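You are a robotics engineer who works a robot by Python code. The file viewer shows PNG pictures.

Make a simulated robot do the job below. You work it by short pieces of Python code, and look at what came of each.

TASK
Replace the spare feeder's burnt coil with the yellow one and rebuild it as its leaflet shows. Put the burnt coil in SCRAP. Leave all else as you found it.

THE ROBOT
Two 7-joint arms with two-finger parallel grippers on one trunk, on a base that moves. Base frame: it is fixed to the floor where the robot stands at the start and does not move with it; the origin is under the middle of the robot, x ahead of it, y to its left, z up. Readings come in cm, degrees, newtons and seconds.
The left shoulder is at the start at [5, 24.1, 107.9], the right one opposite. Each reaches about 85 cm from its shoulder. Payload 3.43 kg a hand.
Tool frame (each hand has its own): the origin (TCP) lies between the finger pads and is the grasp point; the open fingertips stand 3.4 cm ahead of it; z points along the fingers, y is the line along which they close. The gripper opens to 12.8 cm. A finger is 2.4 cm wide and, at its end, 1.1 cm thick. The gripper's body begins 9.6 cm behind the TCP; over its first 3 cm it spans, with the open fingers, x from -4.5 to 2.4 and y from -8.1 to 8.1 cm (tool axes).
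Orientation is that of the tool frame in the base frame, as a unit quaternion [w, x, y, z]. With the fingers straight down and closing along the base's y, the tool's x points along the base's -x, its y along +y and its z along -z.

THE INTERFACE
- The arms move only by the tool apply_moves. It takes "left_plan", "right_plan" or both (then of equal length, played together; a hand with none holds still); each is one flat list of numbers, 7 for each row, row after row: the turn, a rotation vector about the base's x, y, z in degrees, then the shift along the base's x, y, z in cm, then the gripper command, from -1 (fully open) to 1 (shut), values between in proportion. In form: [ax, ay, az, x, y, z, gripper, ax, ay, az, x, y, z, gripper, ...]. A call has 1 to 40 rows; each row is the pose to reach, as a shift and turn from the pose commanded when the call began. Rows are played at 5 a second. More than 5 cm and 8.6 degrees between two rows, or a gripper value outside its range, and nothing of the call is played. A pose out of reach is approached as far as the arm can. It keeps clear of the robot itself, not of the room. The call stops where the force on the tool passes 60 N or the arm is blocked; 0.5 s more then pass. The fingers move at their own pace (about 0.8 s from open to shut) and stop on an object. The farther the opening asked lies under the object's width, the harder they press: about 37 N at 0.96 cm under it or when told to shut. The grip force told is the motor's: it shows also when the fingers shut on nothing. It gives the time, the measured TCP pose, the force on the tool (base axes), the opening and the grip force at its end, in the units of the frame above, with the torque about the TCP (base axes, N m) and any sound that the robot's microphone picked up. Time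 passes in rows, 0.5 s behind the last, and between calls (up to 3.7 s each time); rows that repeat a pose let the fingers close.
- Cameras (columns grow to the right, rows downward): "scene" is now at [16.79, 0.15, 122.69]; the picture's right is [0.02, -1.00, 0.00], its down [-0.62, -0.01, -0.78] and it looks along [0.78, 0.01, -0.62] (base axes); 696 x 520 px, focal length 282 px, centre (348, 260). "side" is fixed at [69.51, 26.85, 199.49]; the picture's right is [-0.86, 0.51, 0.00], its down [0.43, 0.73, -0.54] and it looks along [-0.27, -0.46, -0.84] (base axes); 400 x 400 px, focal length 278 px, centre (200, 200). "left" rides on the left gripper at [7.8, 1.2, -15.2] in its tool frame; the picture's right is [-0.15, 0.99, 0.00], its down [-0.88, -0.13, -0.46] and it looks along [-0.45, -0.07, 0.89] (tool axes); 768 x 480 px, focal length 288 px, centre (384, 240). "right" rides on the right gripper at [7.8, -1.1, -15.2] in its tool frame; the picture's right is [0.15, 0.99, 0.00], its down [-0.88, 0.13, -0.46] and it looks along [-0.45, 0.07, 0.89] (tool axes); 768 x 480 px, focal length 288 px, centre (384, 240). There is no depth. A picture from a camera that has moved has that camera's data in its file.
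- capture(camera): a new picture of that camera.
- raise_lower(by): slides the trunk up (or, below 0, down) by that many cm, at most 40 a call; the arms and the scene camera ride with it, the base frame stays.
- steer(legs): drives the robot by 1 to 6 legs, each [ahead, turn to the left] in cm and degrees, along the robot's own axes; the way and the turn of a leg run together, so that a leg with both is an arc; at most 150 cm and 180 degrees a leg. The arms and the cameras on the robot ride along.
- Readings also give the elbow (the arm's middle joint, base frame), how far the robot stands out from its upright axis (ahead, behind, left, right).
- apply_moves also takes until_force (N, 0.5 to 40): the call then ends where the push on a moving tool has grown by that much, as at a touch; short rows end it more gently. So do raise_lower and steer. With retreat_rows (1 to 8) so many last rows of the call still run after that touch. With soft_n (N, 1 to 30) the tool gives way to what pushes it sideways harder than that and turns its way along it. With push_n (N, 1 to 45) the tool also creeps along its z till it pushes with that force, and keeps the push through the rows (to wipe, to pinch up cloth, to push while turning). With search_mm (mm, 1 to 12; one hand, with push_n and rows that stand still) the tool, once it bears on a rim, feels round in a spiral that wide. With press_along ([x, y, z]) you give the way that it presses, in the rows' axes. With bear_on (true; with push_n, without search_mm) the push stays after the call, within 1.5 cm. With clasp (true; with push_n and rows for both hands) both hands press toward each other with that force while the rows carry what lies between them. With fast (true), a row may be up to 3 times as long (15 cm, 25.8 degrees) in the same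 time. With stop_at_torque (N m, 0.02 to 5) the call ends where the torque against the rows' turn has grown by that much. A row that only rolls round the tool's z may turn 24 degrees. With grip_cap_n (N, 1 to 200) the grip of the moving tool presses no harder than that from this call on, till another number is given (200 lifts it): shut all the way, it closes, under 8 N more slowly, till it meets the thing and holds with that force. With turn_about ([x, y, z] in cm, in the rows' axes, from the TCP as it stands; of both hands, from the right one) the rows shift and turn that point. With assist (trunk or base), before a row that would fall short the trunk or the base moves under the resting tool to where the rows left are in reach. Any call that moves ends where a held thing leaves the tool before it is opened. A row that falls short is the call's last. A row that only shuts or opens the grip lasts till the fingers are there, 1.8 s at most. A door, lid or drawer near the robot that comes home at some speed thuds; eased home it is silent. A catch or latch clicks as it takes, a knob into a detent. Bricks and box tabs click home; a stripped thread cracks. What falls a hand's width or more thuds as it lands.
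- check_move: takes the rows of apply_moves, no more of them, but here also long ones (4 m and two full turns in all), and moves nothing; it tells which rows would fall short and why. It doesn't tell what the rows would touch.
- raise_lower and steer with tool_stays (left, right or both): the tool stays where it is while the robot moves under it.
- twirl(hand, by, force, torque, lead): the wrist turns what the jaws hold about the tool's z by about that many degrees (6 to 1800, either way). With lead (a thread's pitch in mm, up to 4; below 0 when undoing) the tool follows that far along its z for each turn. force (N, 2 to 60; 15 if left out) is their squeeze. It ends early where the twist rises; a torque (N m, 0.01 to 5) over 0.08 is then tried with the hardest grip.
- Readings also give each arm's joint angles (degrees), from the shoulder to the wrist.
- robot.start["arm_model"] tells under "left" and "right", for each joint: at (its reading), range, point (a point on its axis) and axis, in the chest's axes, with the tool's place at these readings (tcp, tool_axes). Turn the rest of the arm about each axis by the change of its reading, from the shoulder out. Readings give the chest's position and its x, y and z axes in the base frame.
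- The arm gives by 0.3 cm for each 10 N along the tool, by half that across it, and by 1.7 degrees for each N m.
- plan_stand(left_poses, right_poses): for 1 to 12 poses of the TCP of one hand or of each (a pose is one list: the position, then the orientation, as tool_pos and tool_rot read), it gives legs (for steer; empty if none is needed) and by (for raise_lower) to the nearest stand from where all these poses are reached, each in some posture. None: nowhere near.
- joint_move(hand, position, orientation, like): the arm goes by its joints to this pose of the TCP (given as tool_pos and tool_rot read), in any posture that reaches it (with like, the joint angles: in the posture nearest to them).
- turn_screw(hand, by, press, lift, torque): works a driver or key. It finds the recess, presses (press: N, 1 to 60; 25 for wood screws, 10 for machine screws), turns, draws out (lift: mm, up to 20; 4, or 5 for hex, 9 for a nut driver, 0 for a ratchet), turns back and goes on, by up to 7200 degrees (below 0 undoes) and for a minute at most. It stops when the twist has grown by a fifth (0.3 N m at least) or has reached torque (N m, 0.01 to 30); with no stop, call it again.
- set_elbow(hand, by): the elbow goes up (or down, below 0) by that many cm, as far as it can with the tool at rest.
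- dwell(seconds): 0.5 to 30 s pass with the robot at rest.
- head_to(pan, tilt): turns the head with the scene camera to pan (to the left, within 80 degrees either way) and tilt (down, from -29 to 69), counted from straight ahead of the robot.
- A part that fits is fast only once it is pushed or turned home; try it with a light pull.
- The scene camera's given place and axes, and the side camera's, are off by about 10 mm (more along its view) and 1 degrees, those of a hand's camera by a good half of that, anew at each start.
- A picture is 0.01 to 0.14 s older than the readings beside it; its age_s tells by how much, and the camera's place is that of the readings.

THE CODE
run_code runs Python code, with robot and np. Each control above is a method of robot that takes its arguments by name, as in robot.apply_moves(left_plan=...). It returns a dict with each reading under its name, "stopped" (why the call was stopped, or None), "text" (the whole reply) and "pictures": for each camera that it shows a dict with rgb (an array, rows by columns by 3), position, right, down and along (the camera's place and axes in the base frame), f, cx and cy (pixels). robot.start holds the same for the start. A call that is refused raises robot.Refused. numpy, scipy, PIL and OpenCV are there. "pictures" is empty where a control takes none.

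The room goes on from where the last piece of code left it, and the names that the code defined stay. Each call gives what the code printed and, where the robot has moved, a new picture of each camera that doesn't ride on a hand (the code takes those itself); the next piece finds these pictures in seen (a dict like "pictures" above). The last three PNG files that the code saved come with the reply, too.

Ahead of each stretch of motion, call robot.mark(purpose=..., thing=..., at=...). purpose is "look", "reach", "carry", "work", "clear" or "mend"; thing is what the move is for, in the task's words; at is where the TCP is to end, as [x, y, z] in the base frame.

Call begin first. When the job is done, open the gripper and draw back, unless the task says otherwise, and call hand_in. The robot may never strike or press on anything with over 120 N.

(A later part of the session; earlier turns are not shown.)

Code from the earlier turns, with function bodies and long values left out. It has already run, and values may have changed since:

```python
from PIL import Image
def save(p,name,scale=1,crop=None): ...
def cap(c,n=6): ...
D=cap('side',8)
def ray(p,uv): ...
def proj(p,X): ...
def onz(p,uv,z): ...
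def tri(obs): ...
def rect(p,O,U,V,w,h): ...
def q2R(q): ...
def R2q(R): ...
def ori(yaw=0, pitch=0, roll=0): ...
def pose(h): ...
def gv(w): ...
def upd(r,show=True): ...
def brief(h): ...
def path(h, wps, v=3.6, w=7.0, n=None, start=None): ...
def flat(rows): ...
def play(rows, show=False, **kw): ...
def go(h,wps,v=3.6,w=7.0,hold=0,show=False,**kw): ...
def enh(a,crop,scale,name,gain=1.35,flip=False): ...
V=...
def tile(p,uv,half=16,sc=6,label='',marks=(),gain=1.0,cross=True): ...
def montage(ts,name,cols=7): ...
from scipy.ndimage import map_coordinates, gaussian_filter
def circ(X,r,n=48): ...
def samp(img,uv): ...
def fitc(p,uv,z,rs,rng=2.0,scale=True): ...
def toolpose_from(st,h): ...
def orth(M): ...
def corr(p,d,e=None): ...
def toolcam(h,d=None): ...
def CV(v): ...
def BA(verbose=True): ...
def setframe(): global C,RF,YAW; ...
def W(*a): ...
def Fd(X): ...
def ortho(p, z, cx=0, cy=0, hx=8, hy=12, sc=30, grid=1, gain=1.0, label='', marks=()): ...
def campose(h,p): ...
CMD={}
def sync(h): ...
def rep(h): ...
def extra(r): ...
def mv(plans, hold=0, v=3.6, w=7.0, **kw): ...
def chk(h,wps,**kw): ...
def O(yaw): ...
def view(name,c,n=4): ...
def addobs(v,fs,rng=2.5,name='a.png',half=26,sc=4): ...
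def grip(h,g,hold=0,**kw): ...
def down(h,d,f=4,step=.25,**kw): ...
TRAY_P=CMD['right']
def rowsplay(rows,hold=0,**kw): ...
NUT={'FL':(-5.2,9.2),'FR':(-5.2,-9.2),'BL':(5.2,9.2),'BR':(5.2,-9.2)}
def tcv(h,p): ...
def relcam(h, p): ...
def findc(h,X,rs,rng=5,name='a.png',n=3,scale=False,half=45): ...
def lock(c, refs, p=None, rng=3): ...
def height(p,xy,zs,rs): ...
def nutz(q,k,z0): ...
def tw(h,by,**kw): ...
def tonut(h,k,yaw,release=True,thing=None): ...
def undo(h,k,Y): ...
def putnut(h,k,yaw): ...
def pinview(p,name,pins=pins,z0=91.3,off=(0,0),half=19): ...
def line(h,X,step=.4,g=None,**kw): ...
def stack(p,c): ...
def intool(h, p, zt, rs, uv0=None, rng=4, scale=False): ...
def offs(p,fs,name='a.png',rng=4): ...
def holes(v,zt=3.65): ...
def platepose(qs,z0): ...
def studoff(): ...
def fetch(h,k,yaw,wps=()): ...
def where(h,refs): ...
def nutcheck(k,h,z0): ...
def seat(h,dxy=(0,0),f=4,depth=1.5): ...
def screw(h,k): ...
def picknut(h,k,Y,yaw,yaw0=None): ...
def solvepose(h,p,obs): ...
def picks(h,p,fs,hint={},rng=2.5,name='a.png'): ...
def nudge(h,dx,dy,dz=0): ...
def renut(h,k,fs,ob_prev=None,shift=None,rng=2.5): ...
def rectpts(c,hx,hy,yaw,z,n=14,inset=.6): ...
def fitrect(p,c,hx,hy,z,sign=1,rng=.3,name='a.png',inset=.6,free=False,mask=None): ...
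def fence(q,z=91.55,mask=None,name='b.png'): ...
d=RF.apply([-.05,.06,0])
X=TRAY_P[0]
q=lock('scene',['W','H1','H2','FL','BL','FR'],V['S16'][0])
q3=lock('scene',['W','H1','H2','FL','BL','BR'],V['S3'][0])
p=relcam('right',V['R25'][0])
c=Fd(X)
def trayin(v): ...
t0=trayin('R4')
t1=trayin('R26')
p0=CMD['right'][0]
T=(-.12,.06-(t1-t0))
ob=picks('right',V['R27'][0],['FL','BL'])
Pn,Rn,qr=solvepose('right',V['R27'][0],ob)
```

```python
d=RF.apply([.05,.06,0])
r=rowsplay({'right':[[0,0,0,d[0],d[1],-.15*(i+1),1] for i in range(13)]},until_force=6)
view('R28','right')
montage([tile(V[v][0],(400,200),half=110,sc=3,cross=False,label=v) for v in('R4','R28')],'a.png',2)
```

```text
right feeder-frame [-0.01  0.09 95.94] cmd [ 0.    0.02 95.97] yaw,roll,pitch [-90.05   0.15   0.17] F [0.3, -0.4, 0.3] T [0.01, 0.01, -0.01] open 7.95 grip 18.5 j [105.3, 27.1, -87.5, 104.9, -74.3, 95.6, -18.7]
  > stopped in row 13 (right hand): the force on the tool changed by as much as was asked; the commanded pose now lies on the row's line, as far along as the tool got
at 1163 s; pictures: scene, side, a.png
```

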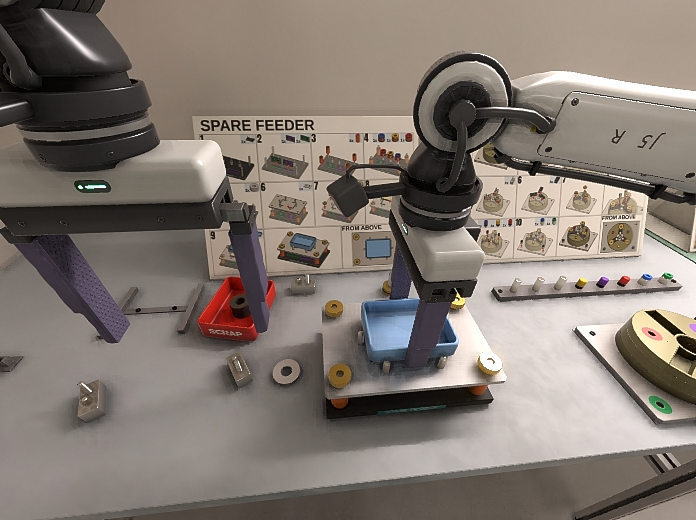

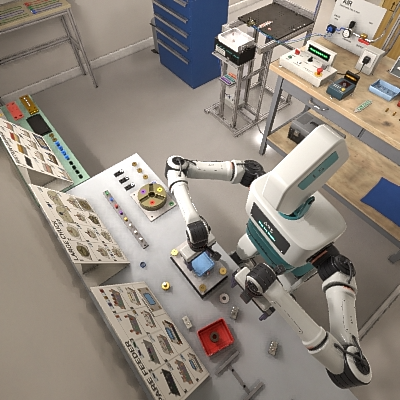

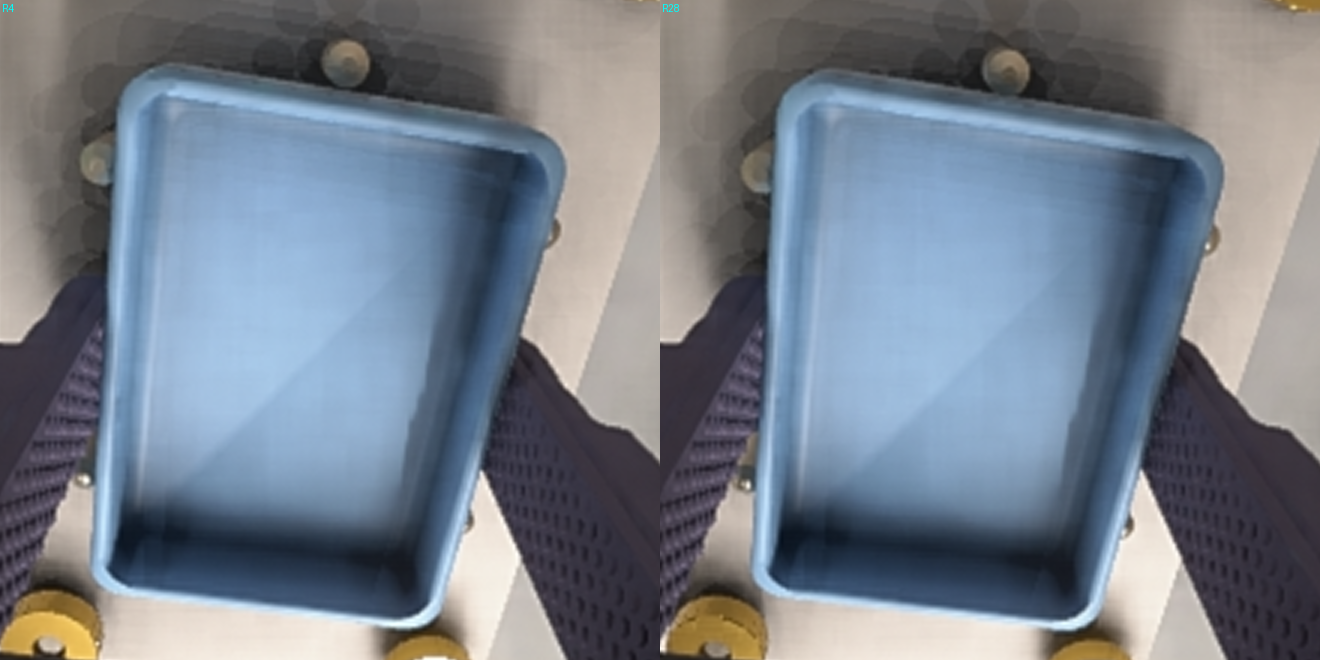

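```python
robot.mark(purpose='clear',thing="spare feeder's tray",at=list(W(-4,-21,105)))
grip('right',gv(9.6),hold=1,grip_cap_n=200)
p0=CMD['right'][0]
mv({'right':[(p0+[0,0,4],None,None),(W(-1,-5,102.5),None,-1),(W(-4,-21,105),O(-30),-1)]},hold=1)
view('S17','scene');view('D2','side');view('L24','left');view('R29','right')
q=lock('scene',['W','H1','H2','FL','BL'],V['S17'][0])
for k in NUT: nutz(q,k,92.62)
montage([ortho(CV('S2'),94.6,label='start'),ortho(q,94.6,label='now')],'a.png',2)
a=Image.fromarray(D['rgb']).crop((60,140,320,400)).resize((780,780),Image.LANCZOS);b=Image.fromarray(V['D2'][0]['rgb']).crop((60,140,320,400)).resize((780,780),Image.LANCZOS);montage([a,b],'b.png',2)
save(V['L24'][0],'l.png',2)
```

```text
right feeder-frame [-0.02  0.09 95.94] cmd [ 0.    0.02 95.97] yaw,roll,pitch [-90.05   0.15   0.17] F [-0.8, 0.9, -0.7] T [0.02, -0.02, 0.03] open 9.58 grip 0.0 j [105.3, 27.1, -87.5, 104.9, -74.3, 95.6, -18.7]
right feeder-frame [ -4.2  -20.77 104.97] cmd [ -4. -21. 105.] yaw,roll,pitch [-29.85  -0.18   0.27] F [0.0, 0.0, 1.1] T [0.01, -0.01, 0.0] open 12.76 grip 0.1 j [120.2, 59.3, -89.8, 107.1, -66.8, 110.1, -105.8]
lock [ 0.01 -0.01  0.   -0.03 -0.    0.05] [-0.1 -0.  -0.   0.1  0.  -0.   0.2 -0.1 -0.1  0. ]
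FL top z 92.62 resid px 0.11
FR top z 92.61 resid px 0.22
BL top z 92.6 resid px 0.1
BR top z 92.62 resid px 0.07
at 1167 s; pictures: scene, side, a.png, b.png, l.png
```

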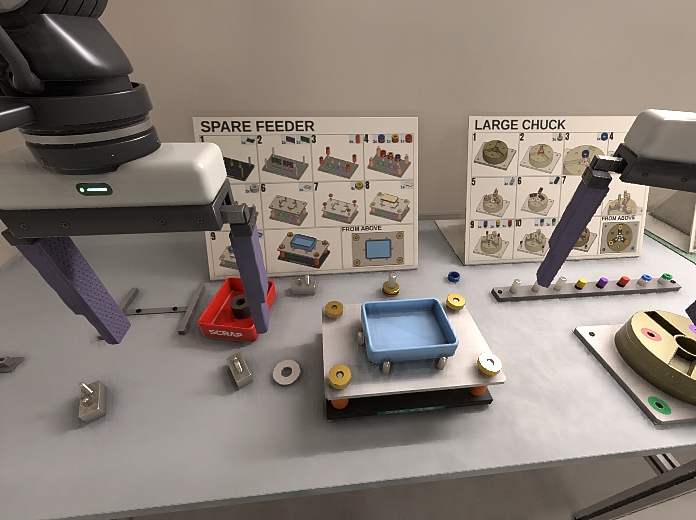

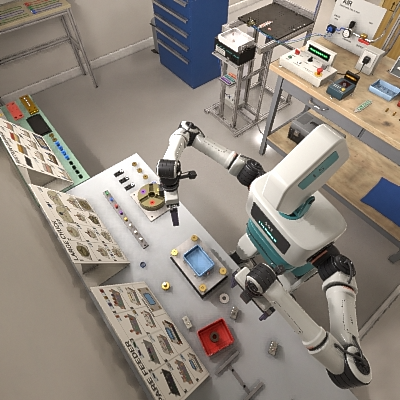

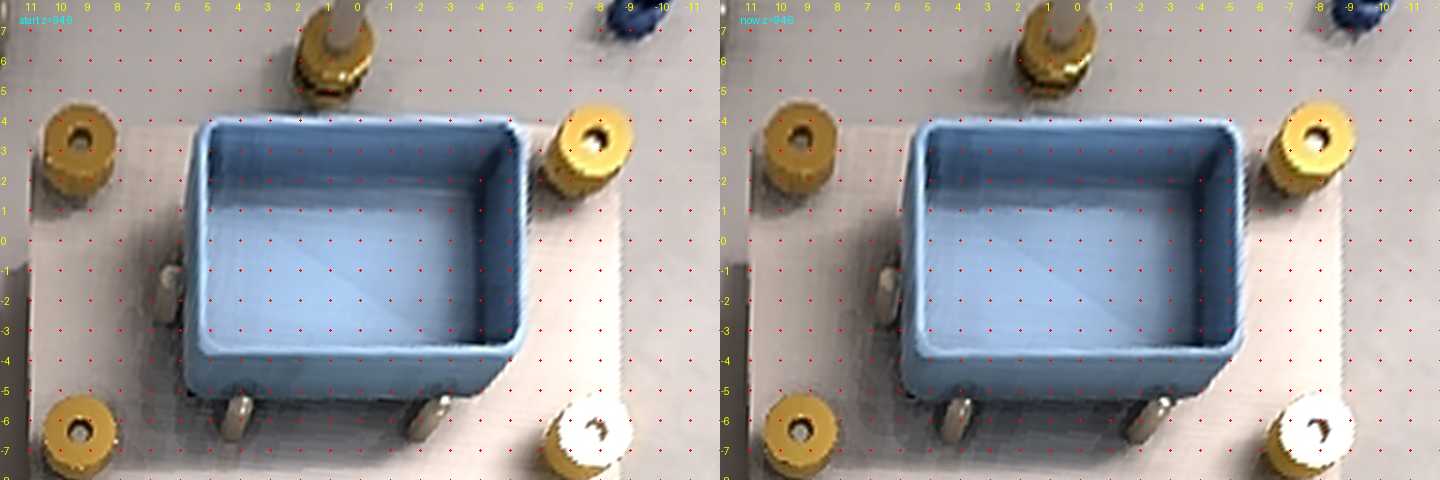

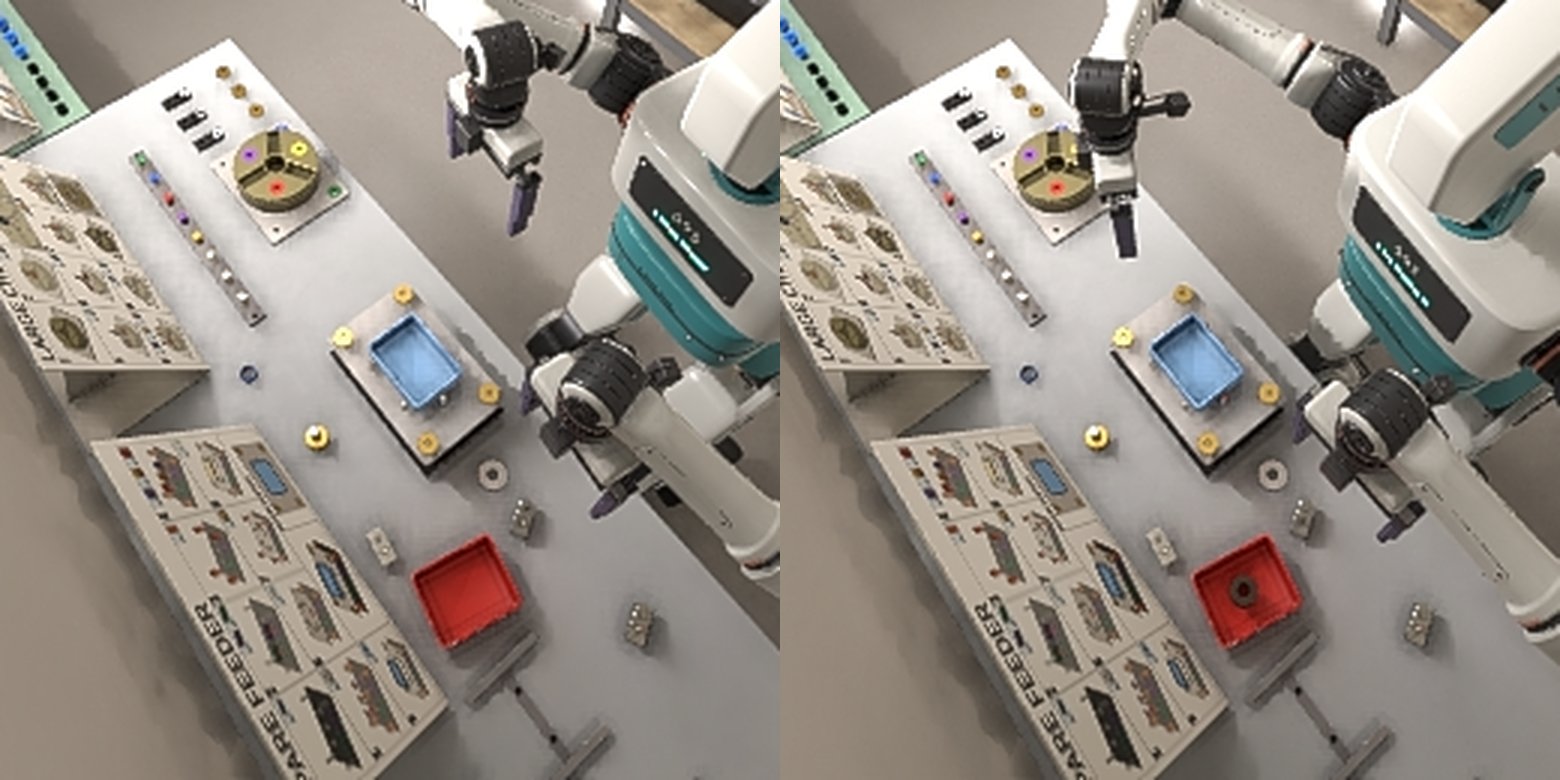

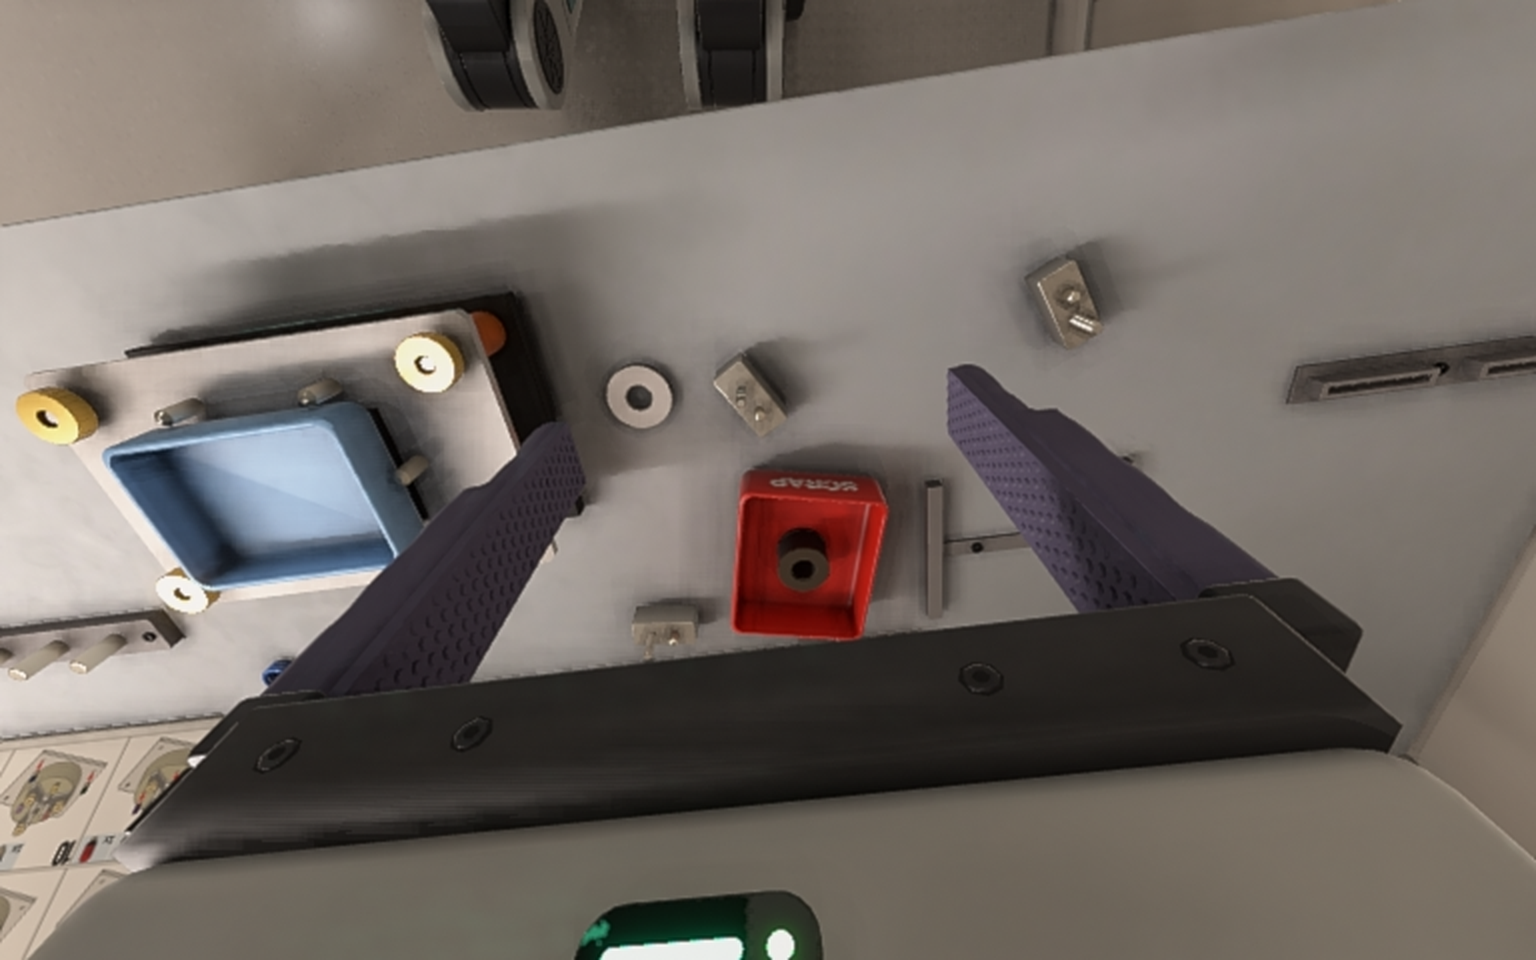

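Request:
hand_in()

```text
Handed in.
```

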